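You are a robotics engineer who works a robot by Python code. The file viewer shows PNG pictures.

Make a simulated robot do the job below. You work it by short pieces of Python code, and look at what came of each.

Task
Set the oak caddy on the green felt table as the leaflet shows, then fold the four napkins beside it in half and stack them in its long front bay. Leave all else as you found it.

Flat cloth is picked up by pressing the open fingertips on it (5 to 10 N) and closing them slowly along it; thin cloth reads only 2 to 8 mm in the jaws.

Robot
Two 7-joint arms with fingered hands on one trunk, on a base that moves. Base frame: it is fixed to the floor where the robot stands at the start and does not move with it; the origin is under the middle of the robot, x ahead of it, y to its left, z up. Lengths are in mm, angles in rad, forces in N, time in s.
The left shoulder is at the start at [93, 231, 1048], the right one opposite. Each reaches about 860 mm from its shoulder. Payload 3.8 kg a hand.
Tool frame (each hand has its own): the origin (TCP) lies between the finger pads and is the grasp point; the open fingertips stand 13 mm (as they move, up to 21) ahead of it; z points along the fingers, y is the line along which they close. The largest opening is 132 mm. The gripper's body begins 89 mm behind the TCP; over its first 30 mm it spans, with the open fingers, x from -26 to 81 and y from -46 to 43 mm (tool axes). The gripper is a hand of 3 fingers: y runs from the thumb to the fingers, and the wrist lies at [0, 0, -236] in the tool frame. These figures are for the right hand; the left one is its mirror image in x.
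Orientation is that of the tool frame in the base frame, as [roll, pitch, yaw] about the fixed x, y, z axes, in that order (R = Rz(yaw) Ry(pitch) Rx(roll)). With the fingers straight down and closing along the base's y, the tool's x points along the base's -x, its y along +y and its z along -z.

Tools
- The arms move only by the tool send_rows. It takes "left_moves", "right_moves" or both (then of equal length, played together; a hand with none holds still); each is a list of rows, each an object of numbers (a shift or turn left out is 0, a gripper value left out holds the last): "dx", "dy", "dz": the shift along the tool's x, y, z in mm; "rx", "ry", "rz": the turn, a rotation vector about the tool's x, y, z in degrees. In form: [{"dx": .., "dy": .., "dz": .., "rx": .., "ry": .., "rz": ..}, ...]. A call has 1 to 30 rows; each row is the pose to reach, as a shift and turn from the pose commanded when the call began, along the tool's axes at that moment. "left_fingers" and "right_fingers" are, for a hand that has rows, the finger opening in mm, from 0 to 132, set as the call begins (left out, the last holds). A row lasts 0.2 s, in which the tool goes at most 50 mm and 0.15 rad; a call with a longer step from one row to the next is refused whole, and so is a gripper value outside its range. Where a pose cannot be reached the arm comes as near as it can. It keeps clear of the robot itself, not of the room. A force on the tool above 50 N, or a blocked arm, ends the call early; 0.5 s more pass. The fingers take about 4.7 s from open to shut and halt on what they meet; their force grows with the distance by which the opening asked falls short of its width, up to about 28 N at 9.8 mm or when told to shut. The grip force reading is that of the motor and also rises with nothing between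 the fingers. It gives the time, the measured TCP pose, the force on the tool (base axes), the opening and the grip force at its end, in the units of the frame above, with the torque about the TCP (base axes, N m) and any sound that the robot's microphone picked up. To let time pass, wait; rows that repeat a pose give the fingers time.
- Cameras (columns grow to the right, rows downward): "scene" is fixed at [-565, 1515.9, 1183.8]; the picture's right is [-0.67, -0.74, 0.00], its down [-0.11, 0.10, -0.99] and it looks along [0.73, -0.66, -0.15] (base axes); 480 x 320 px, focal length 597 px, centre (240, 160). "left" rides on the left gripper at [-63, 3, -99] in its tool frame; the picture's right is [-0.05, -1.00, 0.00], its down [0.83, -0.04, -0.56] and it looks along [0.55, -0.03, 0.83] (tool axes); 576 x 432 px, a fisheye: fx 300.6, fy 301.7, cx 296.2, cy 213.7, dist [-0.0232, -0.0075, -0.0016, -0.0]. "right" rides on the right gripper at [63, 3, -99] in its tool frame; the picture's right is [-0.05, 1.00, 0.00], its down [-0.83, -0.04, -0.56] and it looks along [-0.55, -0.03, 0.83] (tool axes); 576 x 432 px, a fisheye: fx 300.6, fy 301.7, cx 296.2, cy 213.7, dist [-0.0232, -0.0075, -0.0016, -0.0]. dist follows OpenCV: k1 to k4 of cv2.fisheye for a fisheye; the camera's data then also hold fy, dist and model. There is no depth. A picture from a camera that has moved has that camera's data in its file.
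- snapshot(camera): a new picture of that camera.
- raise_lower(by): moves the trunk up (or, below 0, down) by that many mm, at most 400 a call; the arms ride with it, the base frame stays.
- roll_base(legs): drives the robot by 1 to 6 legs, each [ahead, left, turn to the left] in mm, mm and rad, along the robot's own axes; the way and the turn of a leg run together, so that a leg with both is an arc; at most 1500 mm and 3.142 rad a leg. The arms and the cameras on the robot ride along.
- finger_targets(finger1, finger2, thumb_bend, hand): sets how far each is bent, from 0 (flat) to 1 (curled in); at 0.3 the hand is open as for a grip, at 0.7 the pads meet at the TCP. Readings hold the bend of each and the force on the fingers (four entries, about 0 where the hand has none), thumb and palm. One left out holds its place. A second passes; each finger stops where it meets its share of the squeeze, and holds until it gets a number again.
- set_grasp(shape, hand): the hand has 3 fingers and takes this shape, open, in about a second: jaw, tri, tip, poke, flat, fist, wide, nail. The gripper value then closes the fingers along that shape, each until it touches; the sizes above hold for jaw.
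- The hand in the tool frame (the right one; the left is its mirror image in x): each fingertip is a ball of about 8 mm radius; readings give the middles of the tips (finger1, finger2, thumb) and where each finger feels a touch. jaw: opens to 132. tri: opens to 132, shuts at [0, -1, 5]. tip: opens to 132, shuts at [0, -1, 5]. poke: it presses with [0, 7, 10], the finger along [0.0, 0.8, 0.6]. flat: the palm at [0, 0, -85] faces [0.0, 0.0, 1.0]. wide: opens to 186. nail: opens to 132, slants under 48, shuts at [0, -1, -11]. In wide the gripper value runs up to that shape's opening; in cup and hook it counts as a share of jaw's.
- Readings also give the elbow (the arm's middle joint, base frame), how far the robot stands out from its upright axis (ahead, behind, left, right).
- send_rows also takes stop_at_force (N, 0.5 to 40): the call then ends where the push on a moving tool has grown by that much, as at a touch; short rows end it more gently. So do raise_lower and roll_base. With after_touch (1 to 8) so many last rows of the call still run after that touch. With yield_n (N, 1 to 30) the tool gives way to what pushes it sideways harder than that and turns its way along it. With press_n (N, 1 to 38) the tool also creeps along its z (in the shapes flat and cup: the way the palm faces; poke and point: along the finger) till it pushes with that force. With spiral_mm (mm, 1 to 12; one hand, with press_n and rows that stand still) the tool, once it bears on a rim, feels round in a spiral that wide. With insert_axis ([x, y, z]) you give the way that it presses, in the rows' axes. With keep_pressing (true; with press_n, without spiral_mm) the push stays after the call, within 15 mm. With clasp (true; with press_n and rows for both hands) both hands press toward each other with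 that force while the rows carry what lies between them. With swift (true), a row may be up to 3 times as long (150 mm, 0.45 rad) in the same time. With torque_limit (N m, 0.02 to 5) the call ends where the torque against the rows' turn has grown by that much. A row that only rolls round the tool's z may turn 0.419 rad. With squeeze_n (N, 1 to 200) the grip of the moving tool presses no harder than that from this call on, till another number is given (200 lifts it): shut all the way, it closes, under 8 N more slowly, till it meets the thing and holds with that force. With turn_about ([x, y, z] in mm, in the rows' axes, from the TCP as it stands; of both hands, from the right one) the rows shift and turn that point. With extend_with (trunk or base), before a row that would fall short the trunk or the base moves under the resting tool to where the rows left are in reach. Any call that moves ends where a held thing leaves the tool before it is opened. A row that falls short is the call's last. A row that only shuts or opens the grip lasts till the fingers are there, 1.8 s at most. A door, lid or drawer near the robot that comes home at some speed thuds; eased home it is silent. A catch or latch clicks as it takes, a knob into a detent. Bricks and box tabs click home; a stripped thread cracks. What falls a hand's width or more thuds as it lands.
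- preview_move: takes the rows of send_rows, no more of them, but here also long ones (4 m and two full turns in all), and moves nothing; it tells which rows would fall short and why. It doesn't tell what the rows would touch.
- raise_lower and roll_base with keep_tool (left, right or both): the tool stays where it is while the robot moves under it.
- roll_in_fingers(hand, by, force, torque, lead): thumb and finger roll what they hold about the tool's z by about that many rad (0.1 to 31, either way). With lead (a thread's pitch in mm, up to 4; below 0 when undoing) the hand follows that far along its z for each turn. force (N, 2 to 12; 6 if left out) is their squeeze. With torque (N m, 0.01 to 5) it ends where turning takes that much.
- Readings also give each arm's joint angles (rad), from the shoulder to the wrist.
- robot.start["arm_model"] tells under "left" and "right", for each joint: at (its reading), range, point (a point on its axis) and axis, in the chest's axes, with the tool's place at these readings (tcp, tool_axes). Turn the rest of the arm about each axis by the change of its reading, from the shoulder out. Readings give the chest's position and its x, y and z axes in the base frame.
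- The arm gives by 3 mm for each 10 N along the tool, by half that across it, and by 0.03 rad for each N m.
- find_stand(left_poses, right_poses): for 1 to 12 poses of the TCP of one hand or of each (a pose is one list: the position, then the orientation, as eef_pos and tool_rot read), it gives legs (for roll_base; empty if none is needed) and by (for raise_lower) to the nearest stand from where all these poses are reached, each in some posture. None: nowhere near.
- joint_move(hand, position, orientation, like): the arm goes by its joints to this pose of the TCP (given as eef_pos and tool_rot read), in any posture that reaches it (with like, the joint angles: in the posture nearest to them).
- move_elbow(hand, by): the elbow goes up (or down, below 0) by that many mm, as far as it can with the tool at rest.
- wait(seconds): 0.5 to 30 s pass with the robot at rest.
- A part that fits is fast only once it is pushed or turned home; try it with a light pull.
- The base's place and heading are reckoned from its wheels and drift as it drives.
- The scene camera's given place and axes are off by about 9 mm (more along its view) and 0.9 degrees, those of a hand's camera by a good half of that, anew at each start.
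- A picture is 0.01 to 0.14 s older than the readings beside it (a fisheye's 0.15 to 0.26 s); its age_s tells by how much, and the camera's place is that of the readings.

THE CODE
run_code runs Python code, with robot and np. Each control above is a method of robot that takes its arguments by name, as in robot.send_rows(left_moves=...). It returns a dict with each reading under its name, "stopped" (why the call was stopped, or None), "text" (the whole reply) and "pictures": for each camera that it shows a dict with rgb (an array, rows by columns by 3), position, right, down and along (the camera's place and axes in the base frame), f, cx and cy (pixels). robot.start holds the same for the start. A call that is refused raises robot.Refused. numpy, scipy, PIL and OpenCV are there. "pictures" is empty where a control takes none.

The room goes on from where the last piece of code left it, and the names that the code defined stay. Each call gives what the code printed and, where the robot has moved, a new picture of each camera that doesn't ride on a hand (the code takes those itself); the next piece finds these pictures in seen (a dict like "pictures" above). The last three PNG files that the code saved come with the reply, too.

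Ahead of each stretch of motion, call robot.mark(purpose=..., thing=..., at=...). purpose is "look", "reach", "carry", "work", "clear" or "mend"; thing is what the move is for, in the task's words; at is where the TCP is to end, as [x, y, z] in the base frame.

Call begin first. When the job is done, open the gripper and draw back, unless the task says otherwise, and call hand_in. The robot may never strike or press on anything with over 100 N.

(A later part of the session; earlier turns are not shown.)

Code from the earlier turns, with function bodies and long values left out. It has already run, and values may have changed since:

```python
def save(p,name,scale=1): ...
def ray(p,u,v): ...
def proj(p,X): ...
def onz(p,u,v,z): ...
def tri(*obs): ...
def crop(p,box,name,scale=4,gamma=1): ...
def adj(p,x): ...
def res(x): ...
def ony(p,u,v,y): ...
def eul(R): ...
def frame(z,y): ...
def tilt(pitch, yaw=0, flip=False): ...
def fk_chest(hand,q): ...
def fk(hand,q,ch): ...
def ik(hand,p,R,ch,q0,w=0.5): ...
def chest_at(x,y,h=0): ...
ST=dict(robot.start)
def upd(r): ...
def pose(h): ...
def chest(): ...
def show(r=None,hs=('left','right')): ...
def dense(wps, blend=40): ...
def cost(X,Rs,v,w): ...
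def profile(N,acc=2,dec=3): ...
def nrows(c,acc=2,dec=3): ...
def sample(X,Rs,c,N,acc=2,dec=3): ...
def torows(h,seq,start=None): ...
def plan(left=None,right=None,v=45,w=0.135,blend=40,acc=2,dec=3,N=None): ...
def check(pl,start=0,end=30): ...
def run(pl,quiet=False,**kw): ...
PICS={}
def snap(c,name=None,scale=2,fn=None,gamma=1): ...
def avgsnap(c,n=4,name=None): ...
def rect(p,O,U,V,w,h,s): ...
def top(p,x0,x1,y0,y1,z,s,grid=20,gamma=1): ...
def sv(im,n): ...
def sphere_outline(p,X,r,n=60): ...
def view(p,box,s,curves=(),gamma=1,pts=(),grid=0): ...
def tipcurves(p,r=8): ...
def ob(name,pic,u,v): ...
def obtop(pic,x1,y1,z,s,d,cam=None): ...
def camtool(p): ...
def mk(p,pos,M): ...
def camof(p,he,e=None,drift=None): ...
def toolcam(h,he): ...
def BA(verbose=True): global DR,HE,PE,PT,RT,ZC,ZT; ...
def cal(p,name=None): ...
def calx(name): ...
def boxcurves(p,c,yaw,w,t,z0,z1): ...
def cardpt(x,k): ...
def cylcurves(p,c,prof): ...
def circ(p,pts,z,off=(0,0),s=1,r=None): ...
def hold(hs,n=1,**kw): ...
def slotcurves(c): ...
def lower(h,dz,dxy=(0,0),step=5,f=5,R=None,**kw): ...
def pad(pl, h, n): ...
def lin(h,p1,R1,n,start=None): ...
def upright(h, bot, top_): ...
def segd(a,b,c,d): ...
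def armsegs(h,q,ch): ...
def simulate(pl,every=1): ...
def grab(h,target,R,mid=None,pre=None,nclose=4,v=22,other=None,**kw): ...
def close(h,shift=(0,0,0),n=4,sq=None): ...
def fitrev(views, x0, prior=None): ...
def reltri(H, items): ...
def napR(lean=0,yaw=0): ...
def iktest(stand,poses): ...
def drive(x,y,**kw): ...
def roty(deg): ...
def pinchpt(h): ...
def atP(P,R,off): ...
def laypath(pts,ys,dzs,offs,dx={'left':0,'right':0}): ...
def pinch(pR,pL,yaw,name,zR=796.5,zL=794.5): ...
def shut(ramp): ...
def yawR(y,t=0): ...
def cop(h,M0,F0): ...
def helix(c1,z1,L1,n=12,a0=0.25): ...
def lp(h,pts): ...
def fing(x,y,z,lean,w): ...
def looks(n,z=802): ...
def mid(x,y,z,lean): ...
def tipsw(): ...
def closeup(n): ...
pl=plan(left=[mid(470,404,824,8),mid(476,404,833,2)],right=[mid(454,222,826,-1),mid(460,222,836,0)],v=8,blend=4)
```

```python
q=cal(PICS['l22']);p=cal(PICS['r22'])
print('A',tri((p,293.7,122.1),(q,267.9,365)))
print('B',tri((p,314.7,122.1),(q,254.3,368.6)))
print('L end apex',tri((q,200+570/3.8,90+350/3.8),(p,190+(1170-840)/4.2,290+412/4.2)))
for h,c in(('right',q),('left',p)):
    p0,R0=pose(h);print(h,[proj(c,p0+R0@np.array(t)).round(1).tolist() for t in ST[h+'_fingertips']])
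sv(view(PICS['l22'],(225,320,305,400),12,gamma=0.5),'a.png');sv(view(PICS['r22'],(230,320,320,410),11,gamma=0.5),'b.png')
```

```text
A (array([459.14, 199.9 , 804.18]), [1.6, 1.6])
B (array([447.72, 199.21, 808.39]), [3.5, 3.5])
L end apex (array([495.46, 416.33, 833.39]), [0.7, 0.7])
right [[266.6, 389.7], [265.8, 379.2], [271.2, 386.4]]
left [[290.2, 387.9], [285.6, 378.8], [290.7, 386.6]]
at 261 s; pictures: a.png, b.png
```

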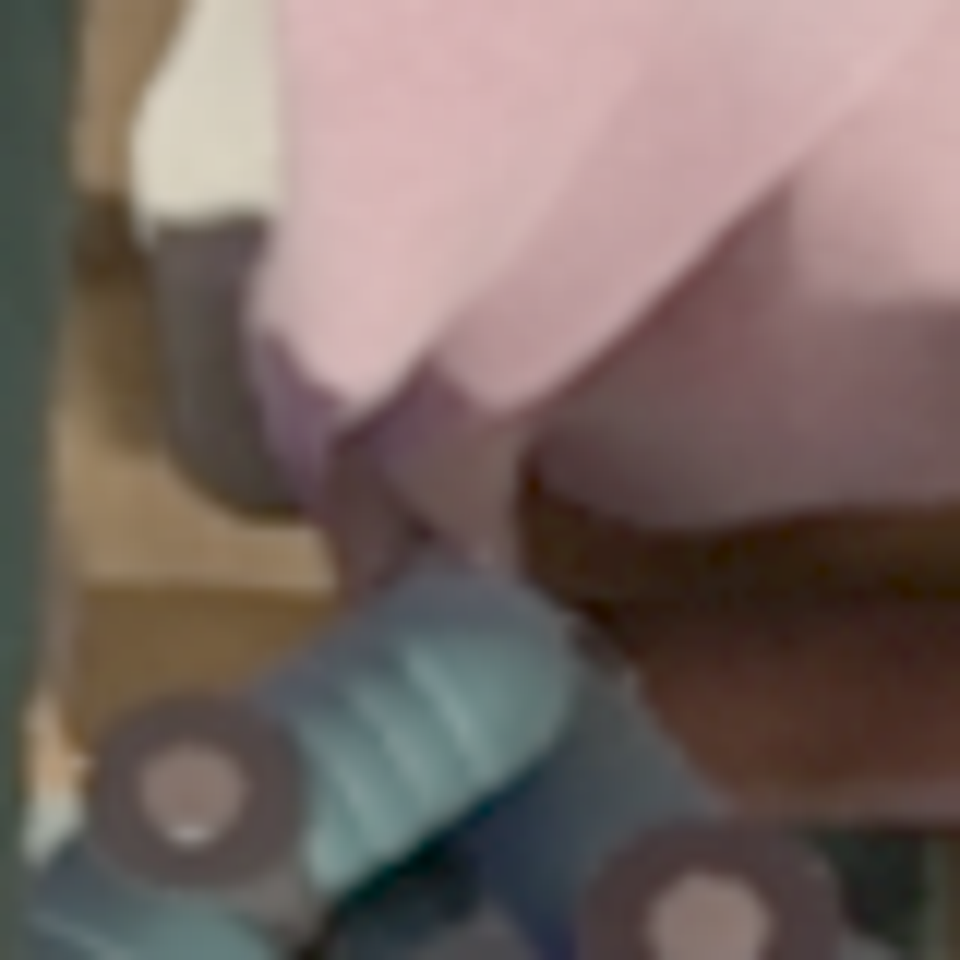

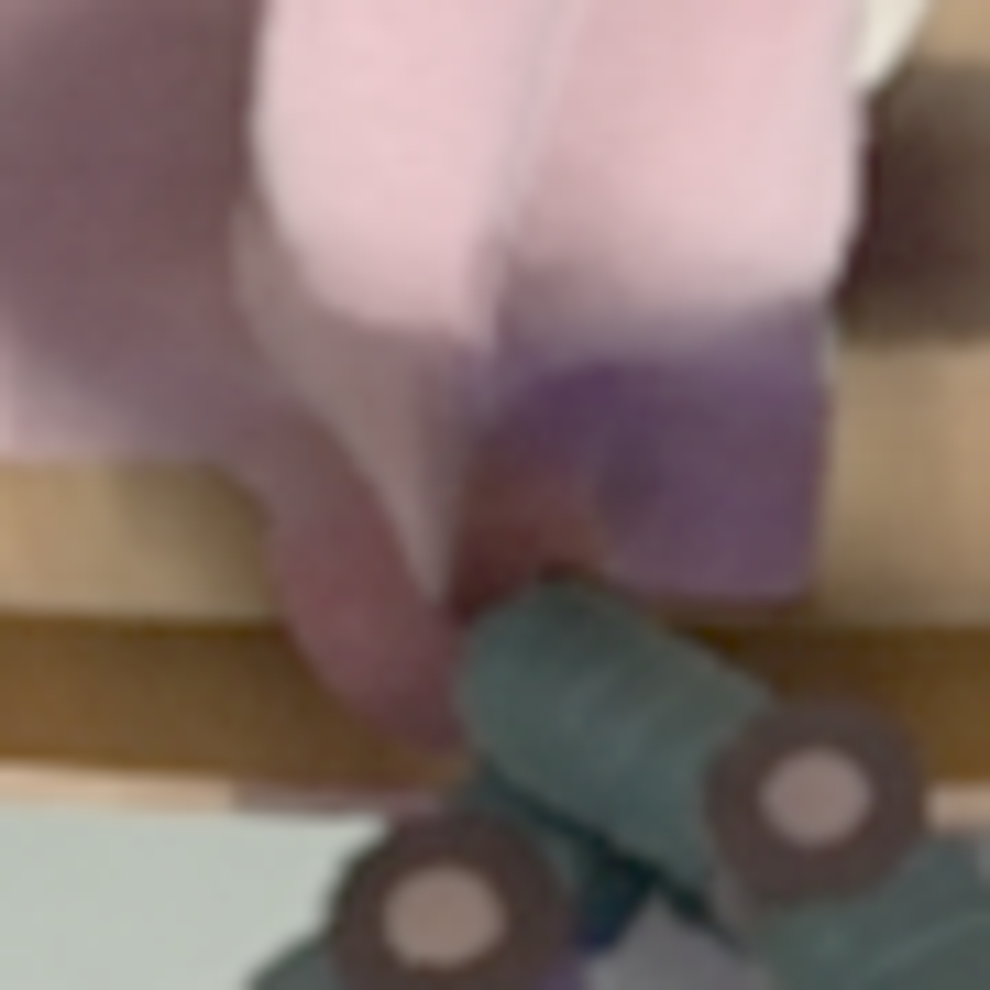

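```python
robot.mark(purpose='mend',thing='pink napkin: raise its midline by the left end',at=[490,395,885])
pl=plan(left=[mid(488,395,880,4)],right=[mid(458,228,846,0)],v=9,blend=4)
run(pl,right_fingers=32)
tipsw()
q=avgsnap('left',6,'l23');p=avgsnap('right',6,'r23');s=avgsnap('scene',8,'s23')
sv(np.hstack([view(q,(130,70,490,400),2.4,gamma=0.5),view(p,(90,70,450,400),2.4,gamma=0.5)]),'a.png');sv(view(s,(225,165,365,250),9,gamma=0.6),'b.png')
sv(np.hstack([view(q,(200,250,340,390),6,gamma=0.5),view(p,(220,90,380,230),6,gamma=0.5)]),'c.png')
```

```text
t 263.1 stopped: None
  left [487.5 395.2 884.3] [-3.072, 0.007, -1.571] F [-0.4, -0.1, 0.0] M [0.02, -0.06, -0.01] w 0.0 gf 22.2 q [ 2.27  1.01 -1.42  1.89 -1.37  1.52  1.38]
  right [458.1 228.2 849.8] [-3.14, -0.003, -1.571] F [-0.2, 0.1, 0.1] M [-0.01, -0.05, 0.01] w 31.5 gf 0.1 q [ 1.97  1.   -1.13  1.99  1.67 -1.69 -1.7 ]
  | left joints allow a turn about the tool's z of: [4.363, -1.571]
  | right joints allow a turn about the tool's z of: [4.712, -1.222]
  | robot x, y, heading: [5.9, 319.9, -0.003]
  | chest position: [54.3, 320.8, 1027.6]
left [[487.2, 407.3, 878.8], [488.8, 383.8, 881.9], [485.7, 395.4, 882.2]] [0.0, 0.1, 0.0, 0.0, 0.0, 0.0]
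right [[433.9, 216.1, 844.4], [434.2, 240.4, 844.4], [483.1, 228.3, 845.8]] [0.0, 0.1, 0.1, 0.0, 0.0, 0.0]
at 263 s; pictures: scene, a.png, b.png, c.png
```

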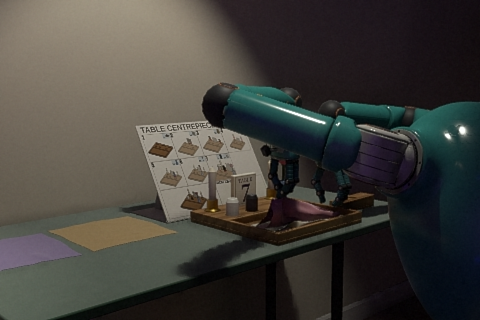

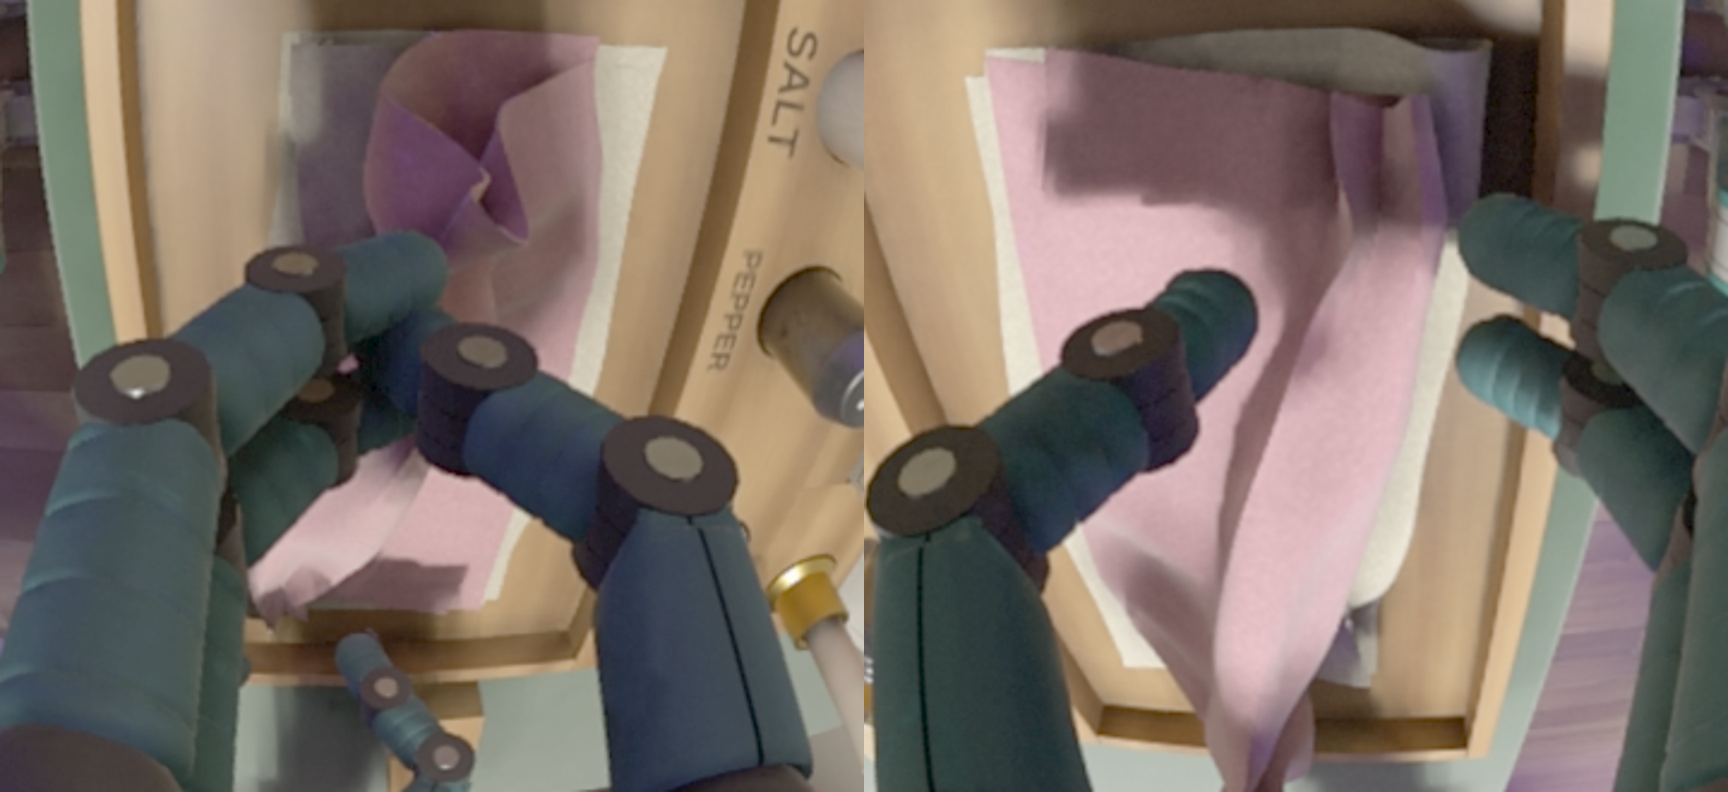

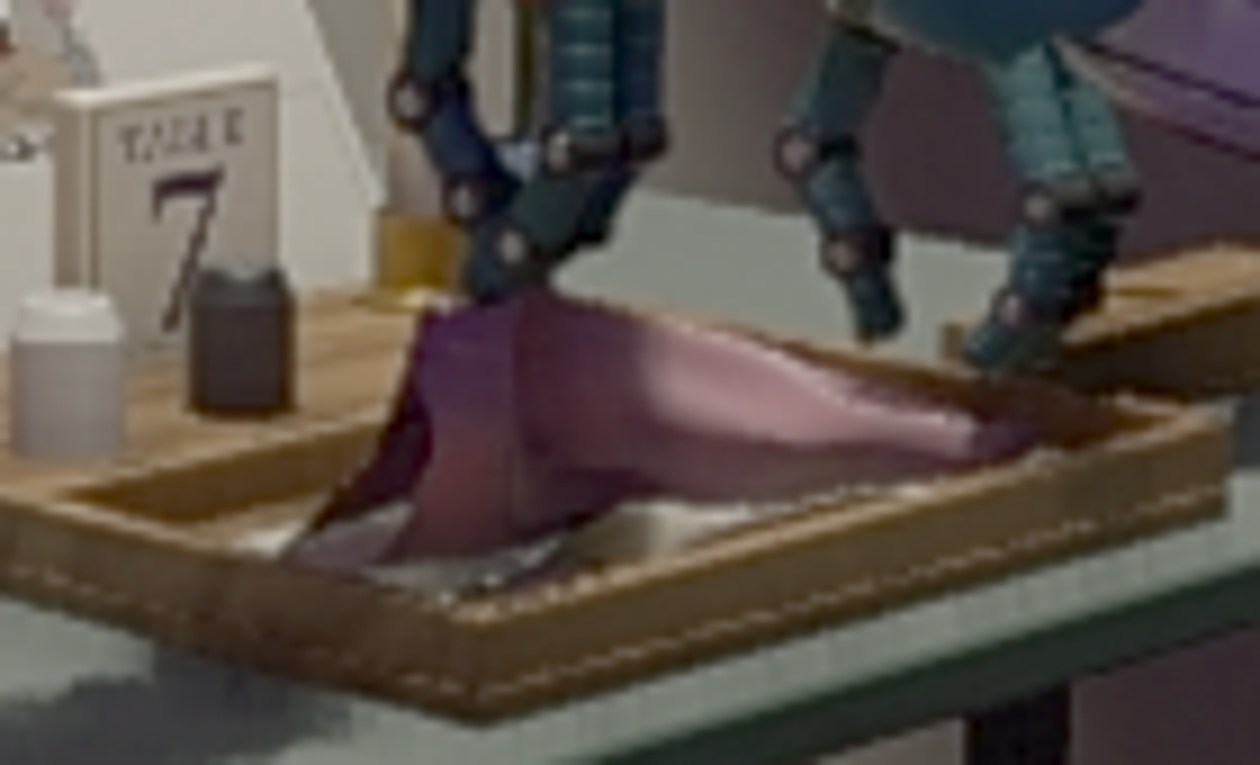

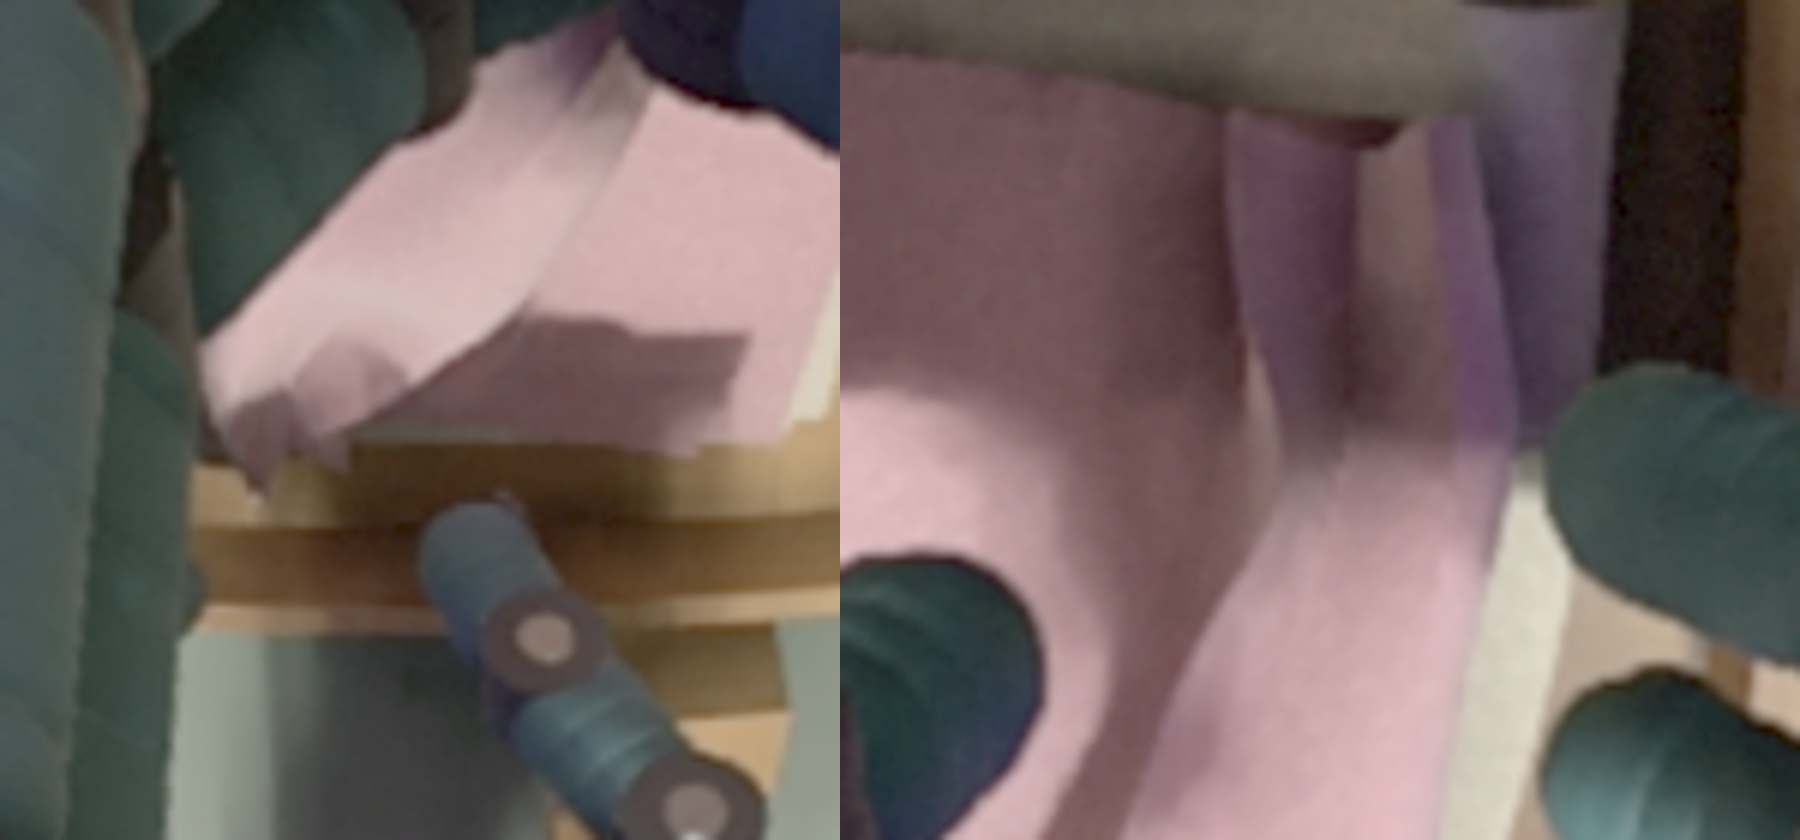

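```python
p=cal(PICS['r23']);q=cal(PICS['l23']);s=camof(PICS['s23'],HE['scene'],None,DR)
print('B end',tri((p,319.2,110),(q,200+262/6,250+497/6)));print('A end',tri((p,284.7,109),(q,200+345/6,250+472/6)))
cur=[]
for k,z in enumerate((812,822,832)):
    X=np.array([onz(p,u,v,z) for u,v in[(319.2,110),(321.7,163.3),(320,183),(314,215)]]);print(z,X[:,:2].round().tolist(),np.array([onz(p,u,v,z) for u,v in[(284.7,109),(287.5,145),(293.3,171.7),(275,205)]])[:,:2].round().tolist())
    cur.append((proj(s,X-[0,0,3.5]),k))
for h in('right',):
    p0,R0=pose(h);pts=[proj(s,p0+R0@np.array(t)-[0,0,3.5]) for t in ST[h+'_fingertips']]
a=view(PICS['s23'],(290,190,360,230),18,cur,gamma=0.6,pts=pts)
sv(a,'a.png')
```

```text
B end (array([447.08, 200.99, 812.92]), [0.8, 0.8])
A end (array([462.27, 201.28, 807.7 ]), [1.7, 1.7])
812 [[448.0, 201.0], [447.0, 228.0], [448.0, 240.0], [451.0, 259.0]] [[464.0, 200.0], [463.0, 218.0], [461.0, 233.0], [472.0, 252.0]]
822 [[448.0, 199.0], [448.0, 224.0], [448.0, 234.0], [452.0, 252.0]] [[463.0, 198.0], [463.0, 214.0], [461.0, 228.0], [471.0, 246.0]]
832 [[449.0, 196.0], [448.0, 219.0], [449.0, 229.0], [452.0, 246.0]] [[462.0, 195.0], [462.0, 211.0], [460.0, 223.0], [470.0, 239.0]]
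at 263 s; pictures: a.png
```

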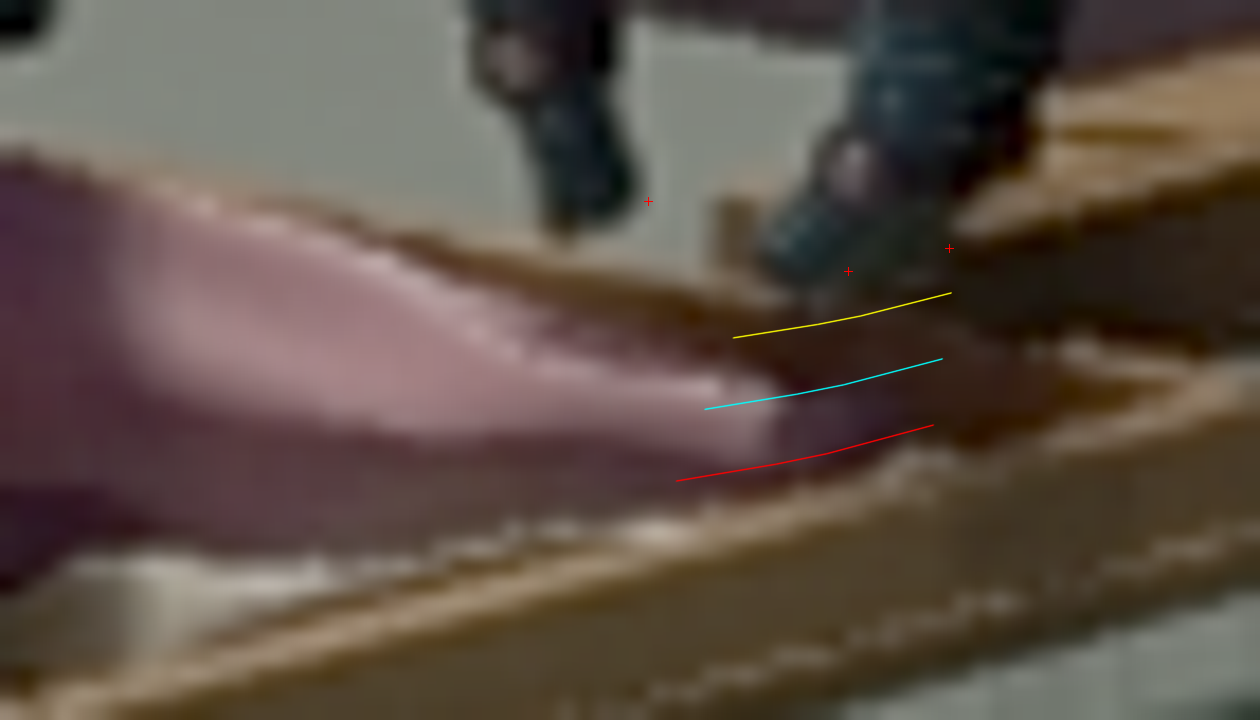

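```python
robot.mark(purpose='mend',thing='pink napkin: right tips on both sides of the raised midline',at=[451,238,819])
pl=plan(right=[mid(451,238,832,4),mid(450,238,822,6),mid(451.5,238,814.5,6)],v=7,blend=3)
run(pl,right_fingers=18)
tipsw()
q=avgsnap('left',6,'l24');p=avgsnap('right',6,'r24');s=avgsnap('scene',8,'s24')
sv(np.hstack([view(q,(200,250,340,390),6,gamma=0.5),view(p,(210,110,380,280),840/170,gamma=0.5)]),'a.png');sv(view(s,(265,180,365,240),13,gamma=0.6),'b.png')
```

```text
t 264.9 stopped: None
  right [451.1 238.1 819.9] [-3.035, 0.002, -1.567] F [-0.3, 0.3, 0.2] M [-0.04, -0.05, 0.01] w 16.9 gf 0.0 q [ 1.92  0.98 -1.17  2.1   1.51 -1.63 -1.6 ]
  | right joints allow a turn about the tool's z of: [4.538, -1.396]
  | robot x, y, heading: [5.9, 319.9, -0.003]
  | chest position: [54.4, 320.8, 1027.6]
left [[487.2, 407.2, 878.5], [489.8, 383.1, 880.0], [485.7, 395.3, 881.9]] [0.0, 0.0, 0.0, 0.0, 0.0, 0.0]
right [[436.2, 226.2, 813.8], [436.1, 249.8, 813.2], [469.5, 238.6, 817.7]] [0.0, 0.0, 0.0, 0.0, 0.1, 0.0]
at 265 s; pictures: scene, a.png, b.png
```

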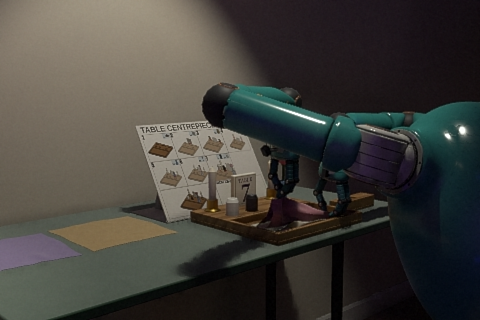

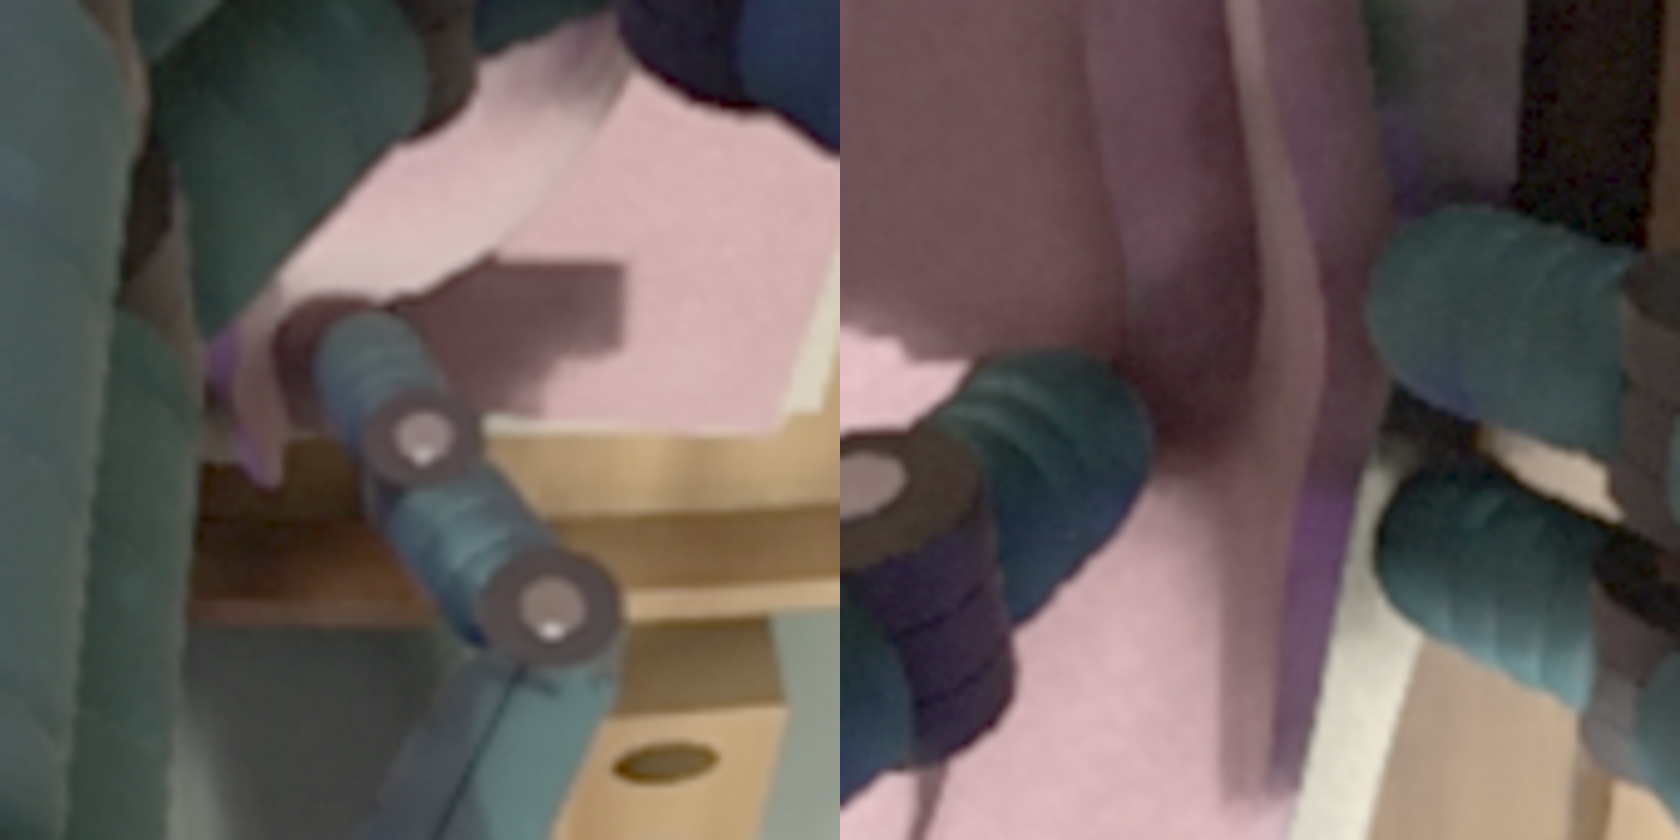

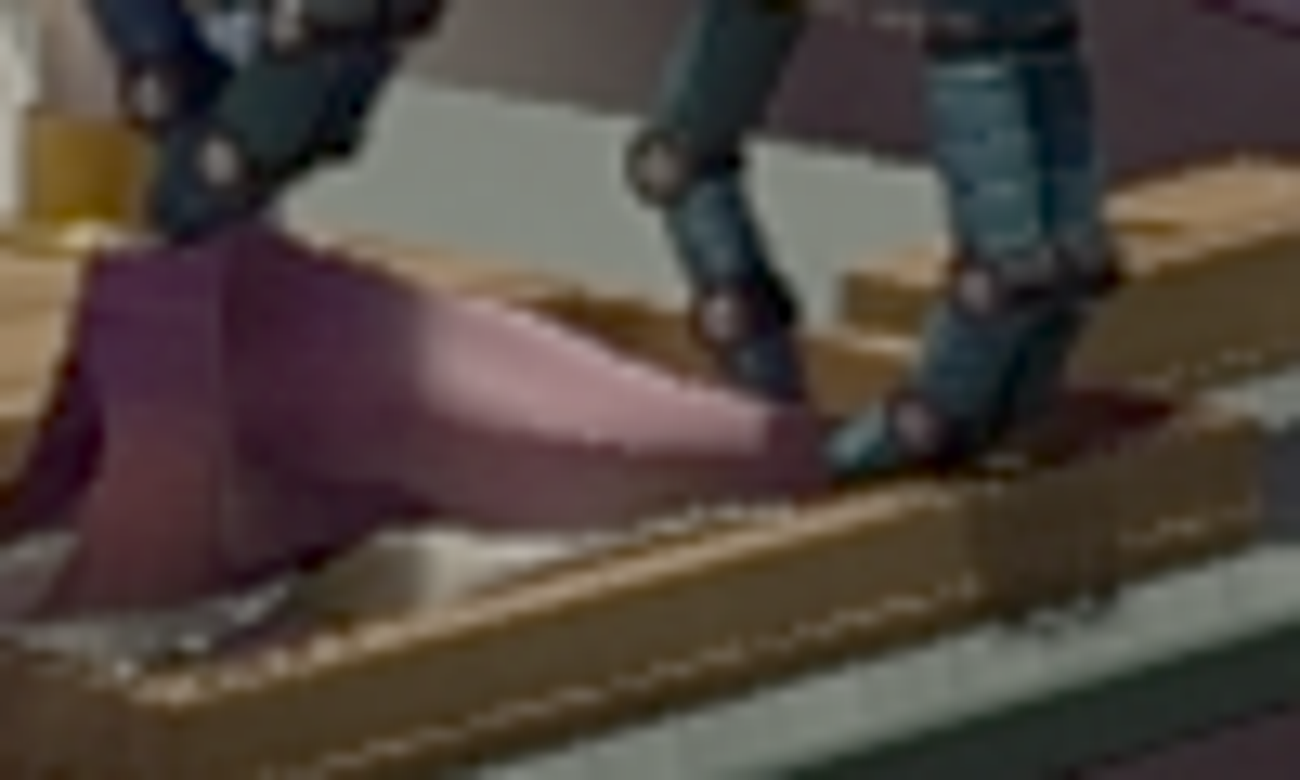

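```python
robot.mark(purpose='mend',thing='pink napkin: pinch its midline with the right hand',at=[450,237,817])
pl={'right':[mid(x,237,z,l) for x,z,l in[(451.5,813.5,5),(451,812.6,4),(450.5,812.2,3),(450.5,812,3),(450.5,812,3),(450.5,812,3)]]}
run(pl,right_fingers=0,squeeze_n=22)
tipsw()
q=avgsnap('left',6,'l25');p=avgsnap('right',6,'r25');s=avgsnap('scene',8,'s25')
sv(np.hstack([view(q,(200,250,340,390),6,gamma=0.5),view(p,(190,70,400,280),4,gamma=0.5)]),'a.png');sv(view(s,(265,180,365,240),13,gamma=0.6),'b.png')
```

```text
t 266.7 stopped: None
  right [450.3 236.8 816.4] [-3.089, 0.0, -1.567] F [-0.2, 0.5, 0.2] M [-0.09, -0.04, -0.01] w 0.0 gf 21.9 q [ 1.91  0.98 -1.16  2.06  1.55 -1.63 -1.64]
  | right joints allow a turn about the tool's z of: [4.538, -1.222]
  | robot x, y, heading: [5.9, 319.9, -0.003]
  | chest position: [54.3, 320.8, 1027.6]
left [[487.2, 407.2, 878.6], [489.8, 383.1, 880.1], [485.7, 395.3, 882.0]] [0.0, 0.0, 0.0, 0.1, 0.0, 0.0]
right [[441.5, 224.7, 809.3], [445.6, 249.0, 809.7], [458.3, 237.3, 811.2]] [0.1, 0.1, 0.0, 0.0, 0.0, 0.0]
at 269 s; pictures: scene, a.png, b.png
```

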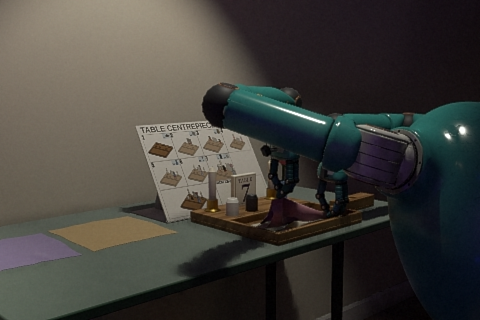

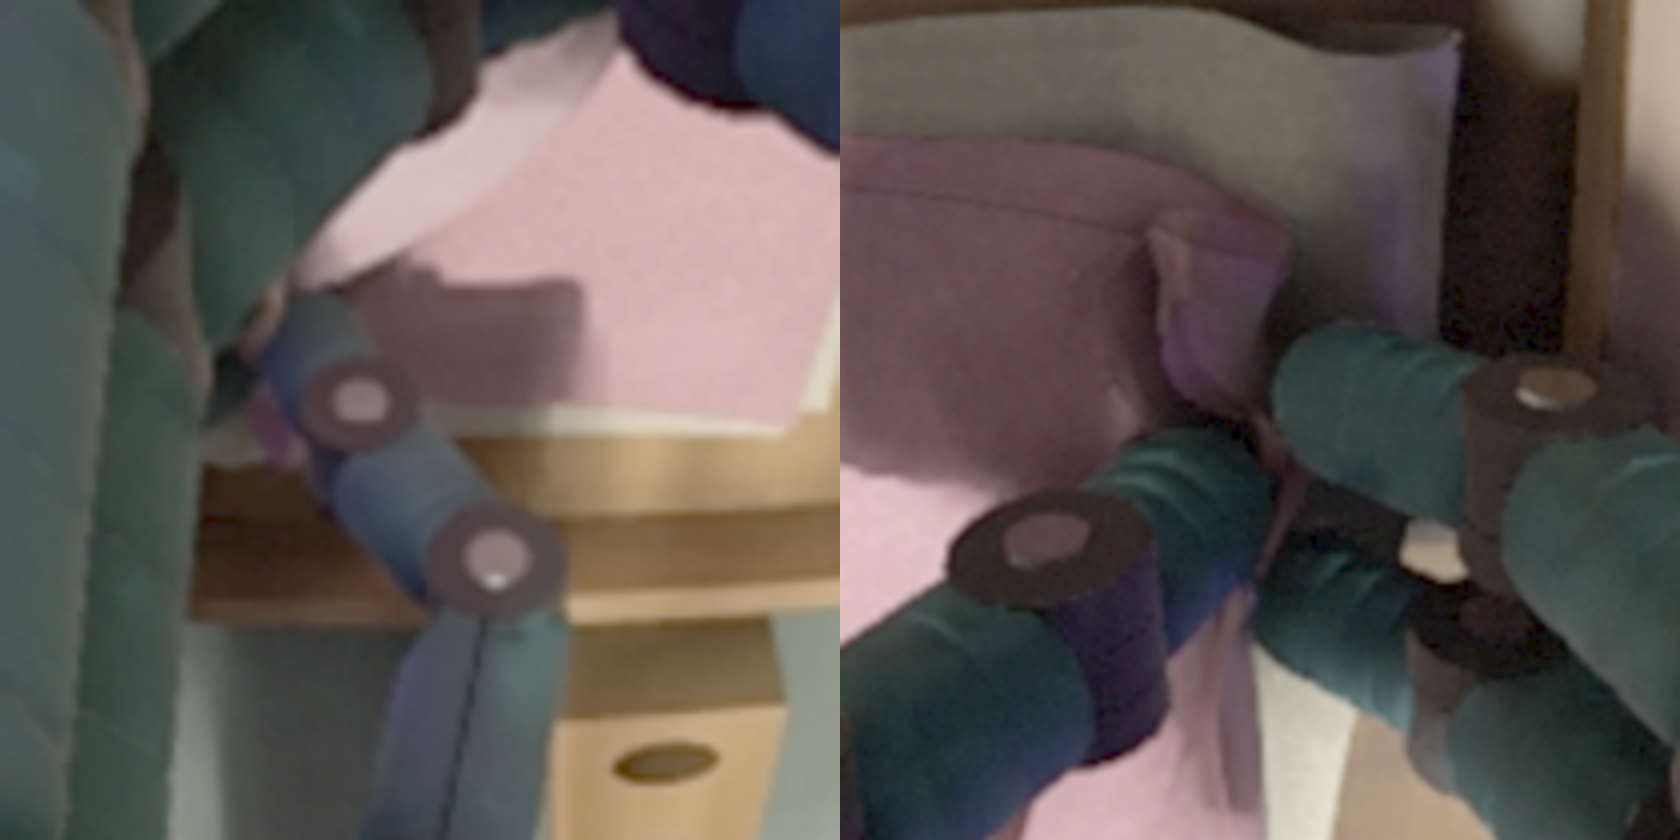

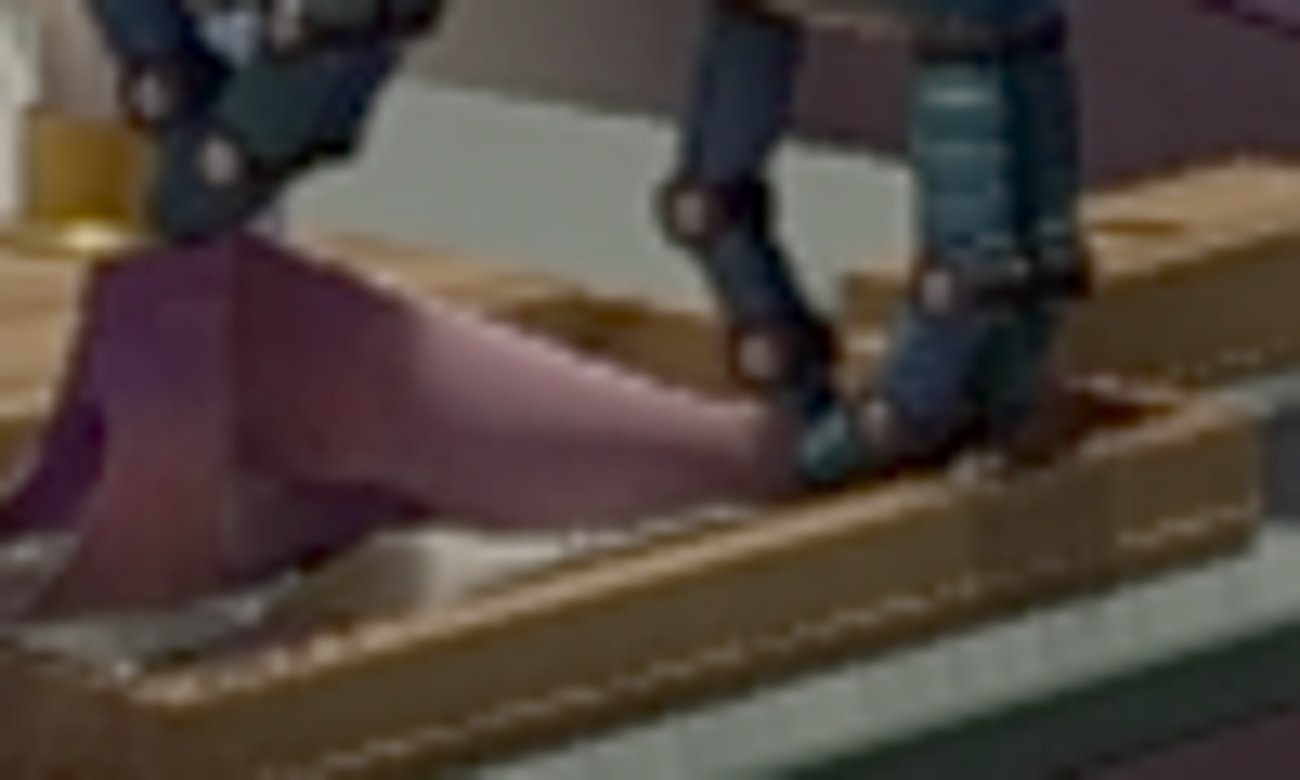

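```python
robot.mark(purpose='mend',thing='pink napkin: lift it by its midline to hang smooth',at=[545,229,940])
pl=plan(left=[mid(505,397,900,4),mid(543,400,937,6)],right=[mid(487,229,865,4),mid(543,229,934,6)],v=15,blend=15)
print(['%.0f'%np.linalg.norm(a[0]-b[0]) for a,b in zip(pl['left'],pl['right'])])
run(pl)
tipsw()
q=avgsnap('left',5,'l26');p=avgsnap('right',5,'r26');s=avgsnap('scene',8,'s26')
sv(np.hstack([view(q,(130,40,490,420),2.2,gamma=0.55),view(p,(90,40,450,420),2.2,gamma=0.55)]),'a.png');sv(view(s,(210,140,370,250),8,gamma=0.6),'b.png')
sv(np.hstack([top(cal(q),400,640,280,500,797,3,grid=20,gamma=0.6),top(cal(p),400,640,140,360,797,3,grid=20,gamma=0.6)]),'c.png')
```

```text
['176', '175', '175', '174', '174', '174', '173', '172', '171', '171', '171', '171', '171']
t 272.2 stopped: None
  left [542.8 399.9 942.1] [-3.033, -0.002, -1.571] F [-0.5, 0.1, 0.0] M [-0.02, -0.09, -0.01] w 0.0 gf 19.8 q [ 2.34  0.98 -1.38  1.65 -1.34  1.61  1.2 ]
  right [542.2 228.7 938.8] [-3.042, 0.0, -1.574] F [-0.4, 0.1, -0.3] M [-0.03, -0.07, 0.01] w 0.0 gf 22.3 q [ 2.13  0.94 -1.09  1.66  1.66 -1.8  -1.93]
  | left joints allow a turn about the tool's z of: [4.189, -1.745]
  | right joints allow a turn about the tool's z of: [4.887, -1.047]
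  | robot x, y, heading: [5.9, 319.9, -0.003]
  | chest position: [54.3, 320.8, 1027.5]
left [[539.8, 411.7, 937.6], [545.2, 387.9, 938.3], [543.3, 400.2, 940.2]] [0.0, 0.0, 0.0, 0.1, 0.0, 0.1]
right [[533.2, 216.7, 930.8], [537.9, 240.9, 931.9], [549.6, 228.8, 933.2]] [0.0, 0.0, 0.1, 0.1, 0.0, 0.0]
at 273 s; pictures: scene, a.png, b.png, c.png
```

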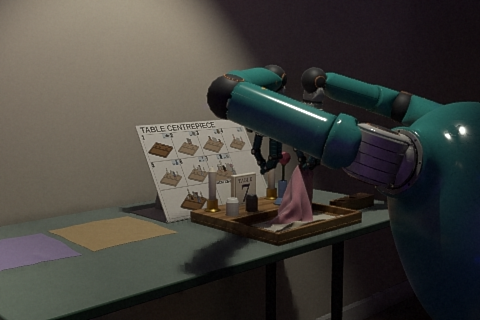

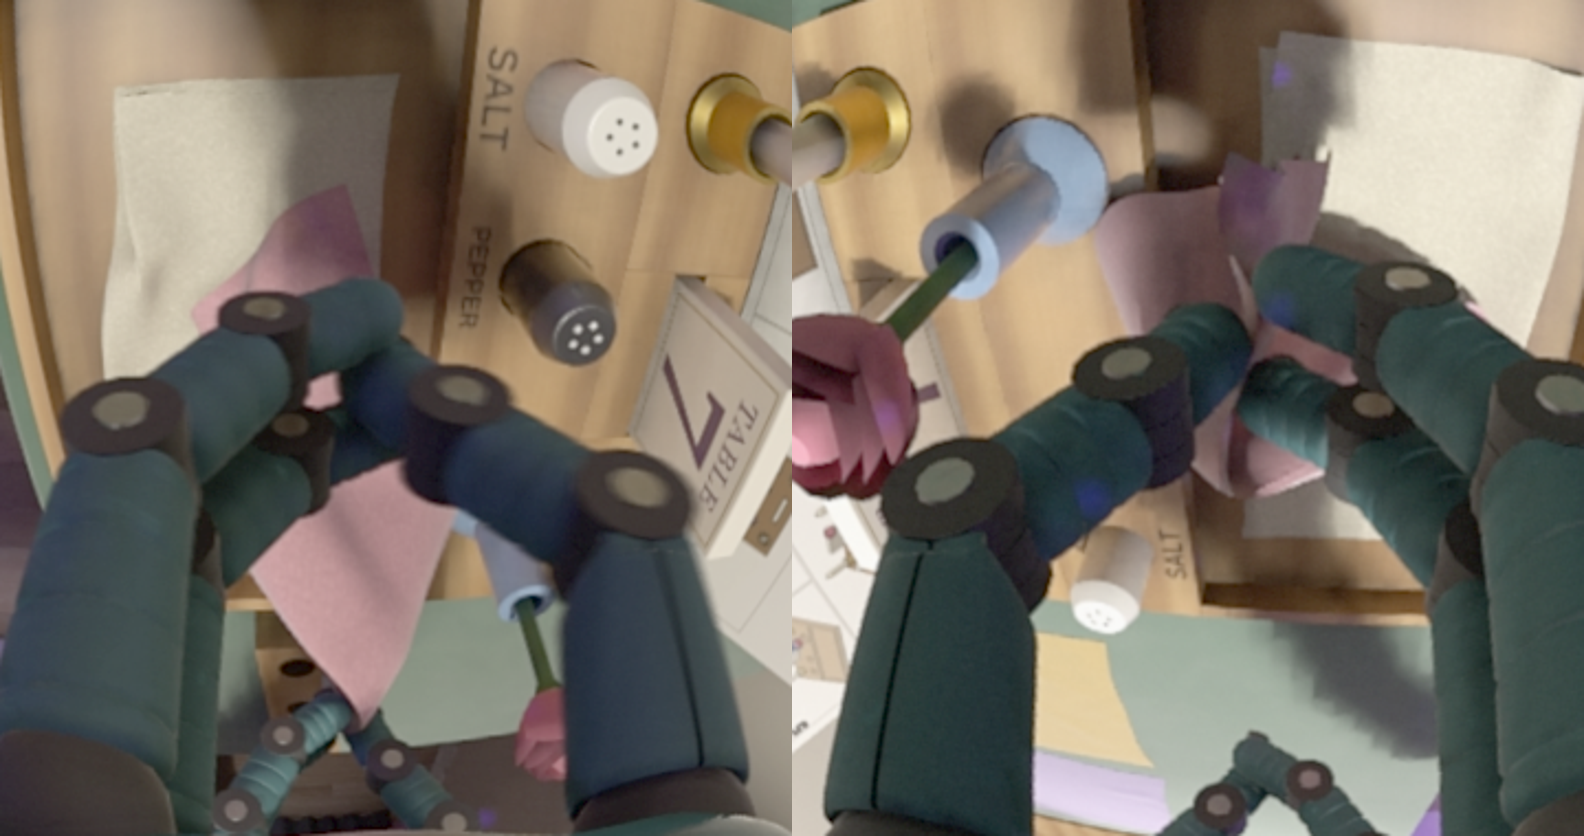

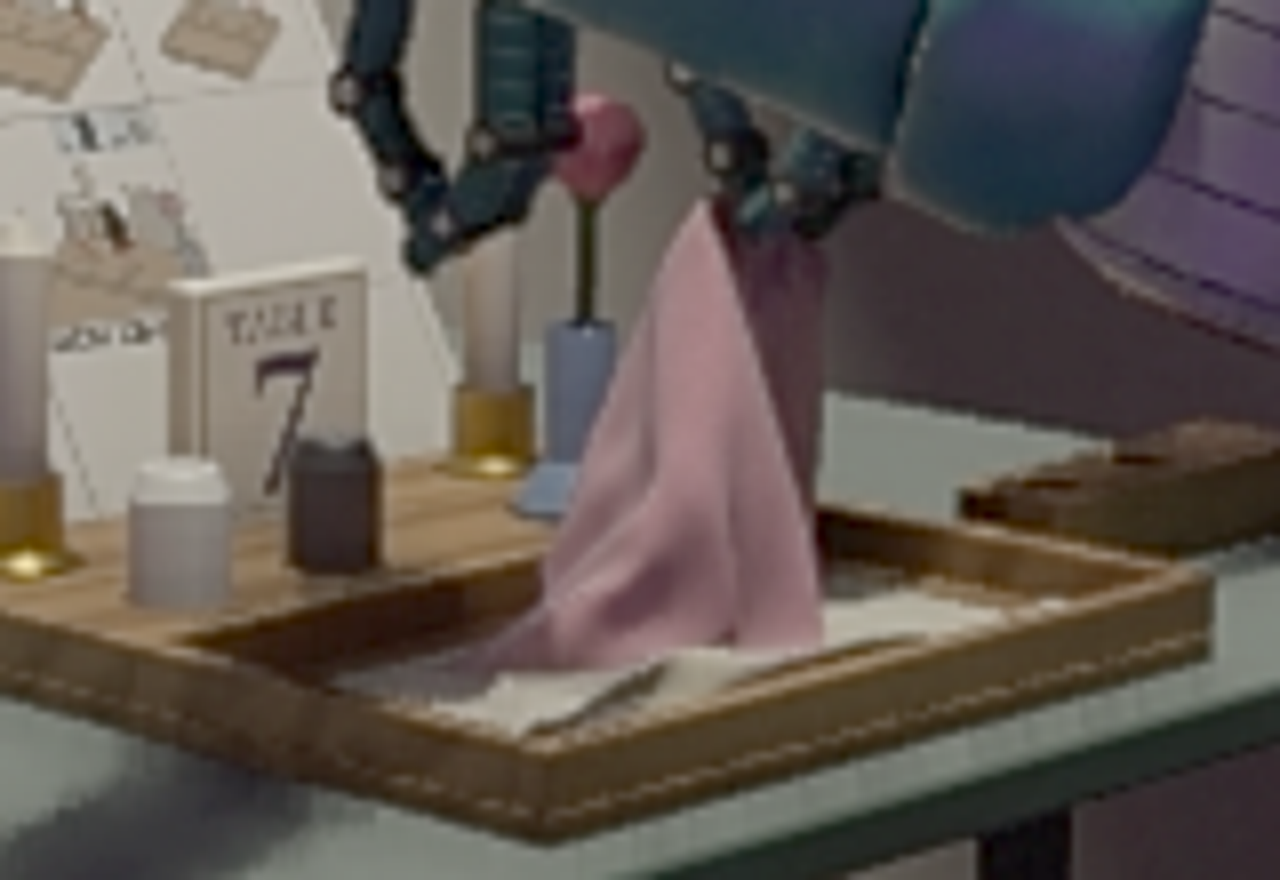

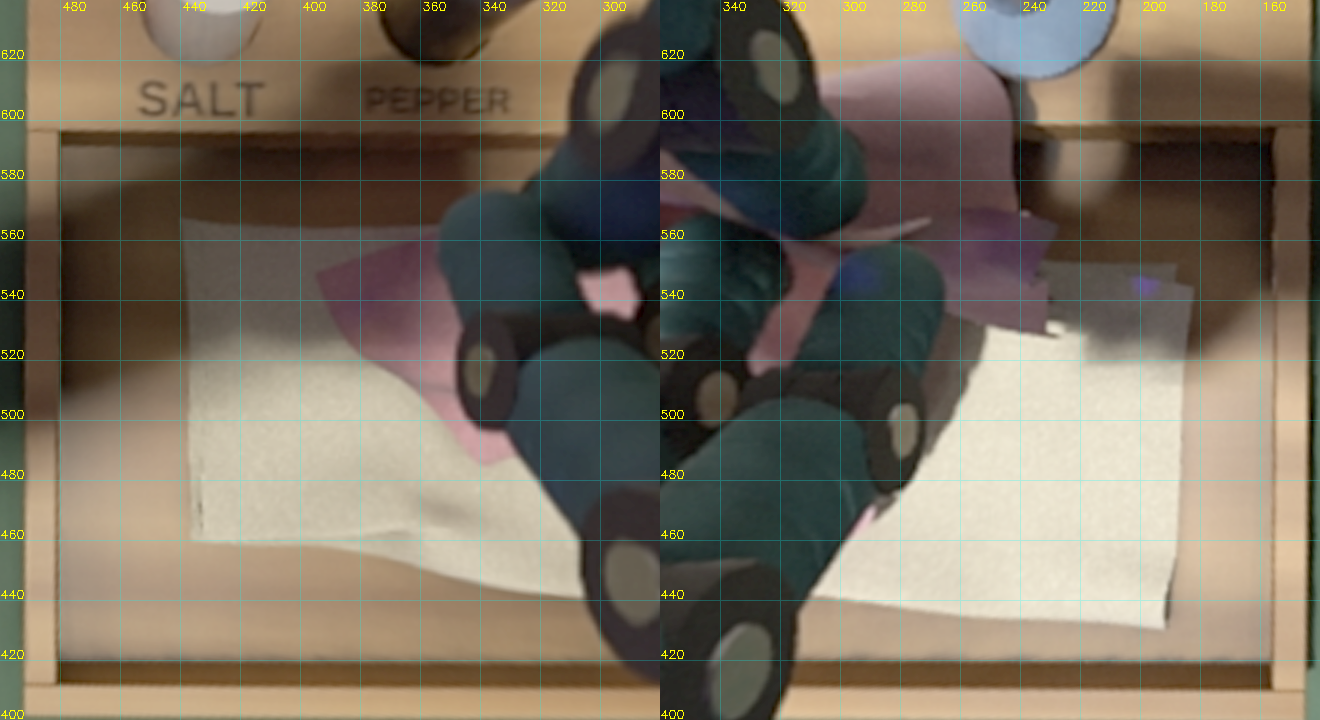

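```python
pl=plan(right=[mid(532,262,1000,14),mid(525,280,1078,26)],left=[mid(530,470,950,0)],v=22,blend=20)
simulate(pl,2);check(pl)
```

```text
0 gap 171  l [542. 403. 943.] e0 elb[ 385.  669. 1143.] q[ 2.3  1.  -1.4  1.7 -1.3  1.6  1.2] r [541. 232. 945.] e0 elb[ 397.  -30. 1096.] q[ 2.1  0.9 -1.1  1.7  1.7 -1.8 -1.9]
2 gap 172  l [539. 419. 945.] e0 elb[ 380.  680. 1143.] q[ 2.3  1.  -1.4  1.7 -1.3  1.6  1.2] r [536. 247. 975.] e0 elb[ 396.  -19. 1113.] q[ 2.2  0.9 -1.1  1.7  1.7 -1.8 -1.9]
4 gap 175  l [536. 437. 949.] e0 elb[ 374.  693. 1143.] q[ 2.3  1.1 -1.4  1.7 -1.3  1.7  1.1] r [ 530.  263. 1012.] e0 elb[ 395.   -6. 1135.] q[ 2.3  0.9 -1.1  1.7  1.6 -1.8 -1.8]
6 gap 185  l [533. 456. 952.] e0 elb[ 368.  705. 1142.] q[ 2.3  1.1 -1.4  1.7 -1.3  1.7  1.1] r [ 526.  273. 1052.] e0 elb[ 389.    2. 1157.] q[ 2.4  0.9 -1.   1.7  1.6 -1.9 -1.8]
8 gap 192  l [530. 468. 954.] e0 elb[ 364.  712. 1142.] q[ 2.3  1.1 -1.4  1.7 -1.2  1.7  1.1] r [ 523.  279. 1077.] e0 elb[ 384.    7. 1171.] q[ 2.4  0.9 -1.   1.7  1.6 -1.9 -1.8]
9 gap 193  l [530. 470. 955.] e0 elb[ 363.  713. 1142.] q[ 2.3  1.1 -1.4  1.7 -1.2  1.7  1.1] r [ 523.  280. 1082.] e0 elb[ 383.    9. 1174.] q[ 2.4  0.9 -1.   1.7  1.6 -1.9 -1.8]
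rows 10 preview: every row is in reach
left fingertips at the last pose, as now bent (base frame): [[527.0, 482.0, 949.0], [532.0, 458.0, 952.0], [532.0, 470.0, 953.0]]
right fingertips at the last pose, as now bent (base frame): [[517.0, 268.0, 1071.0], [521.0, 292.0, 1074.0], [532.0, 280.0, 1079.0]]
at 273 s; pictures: scene
```

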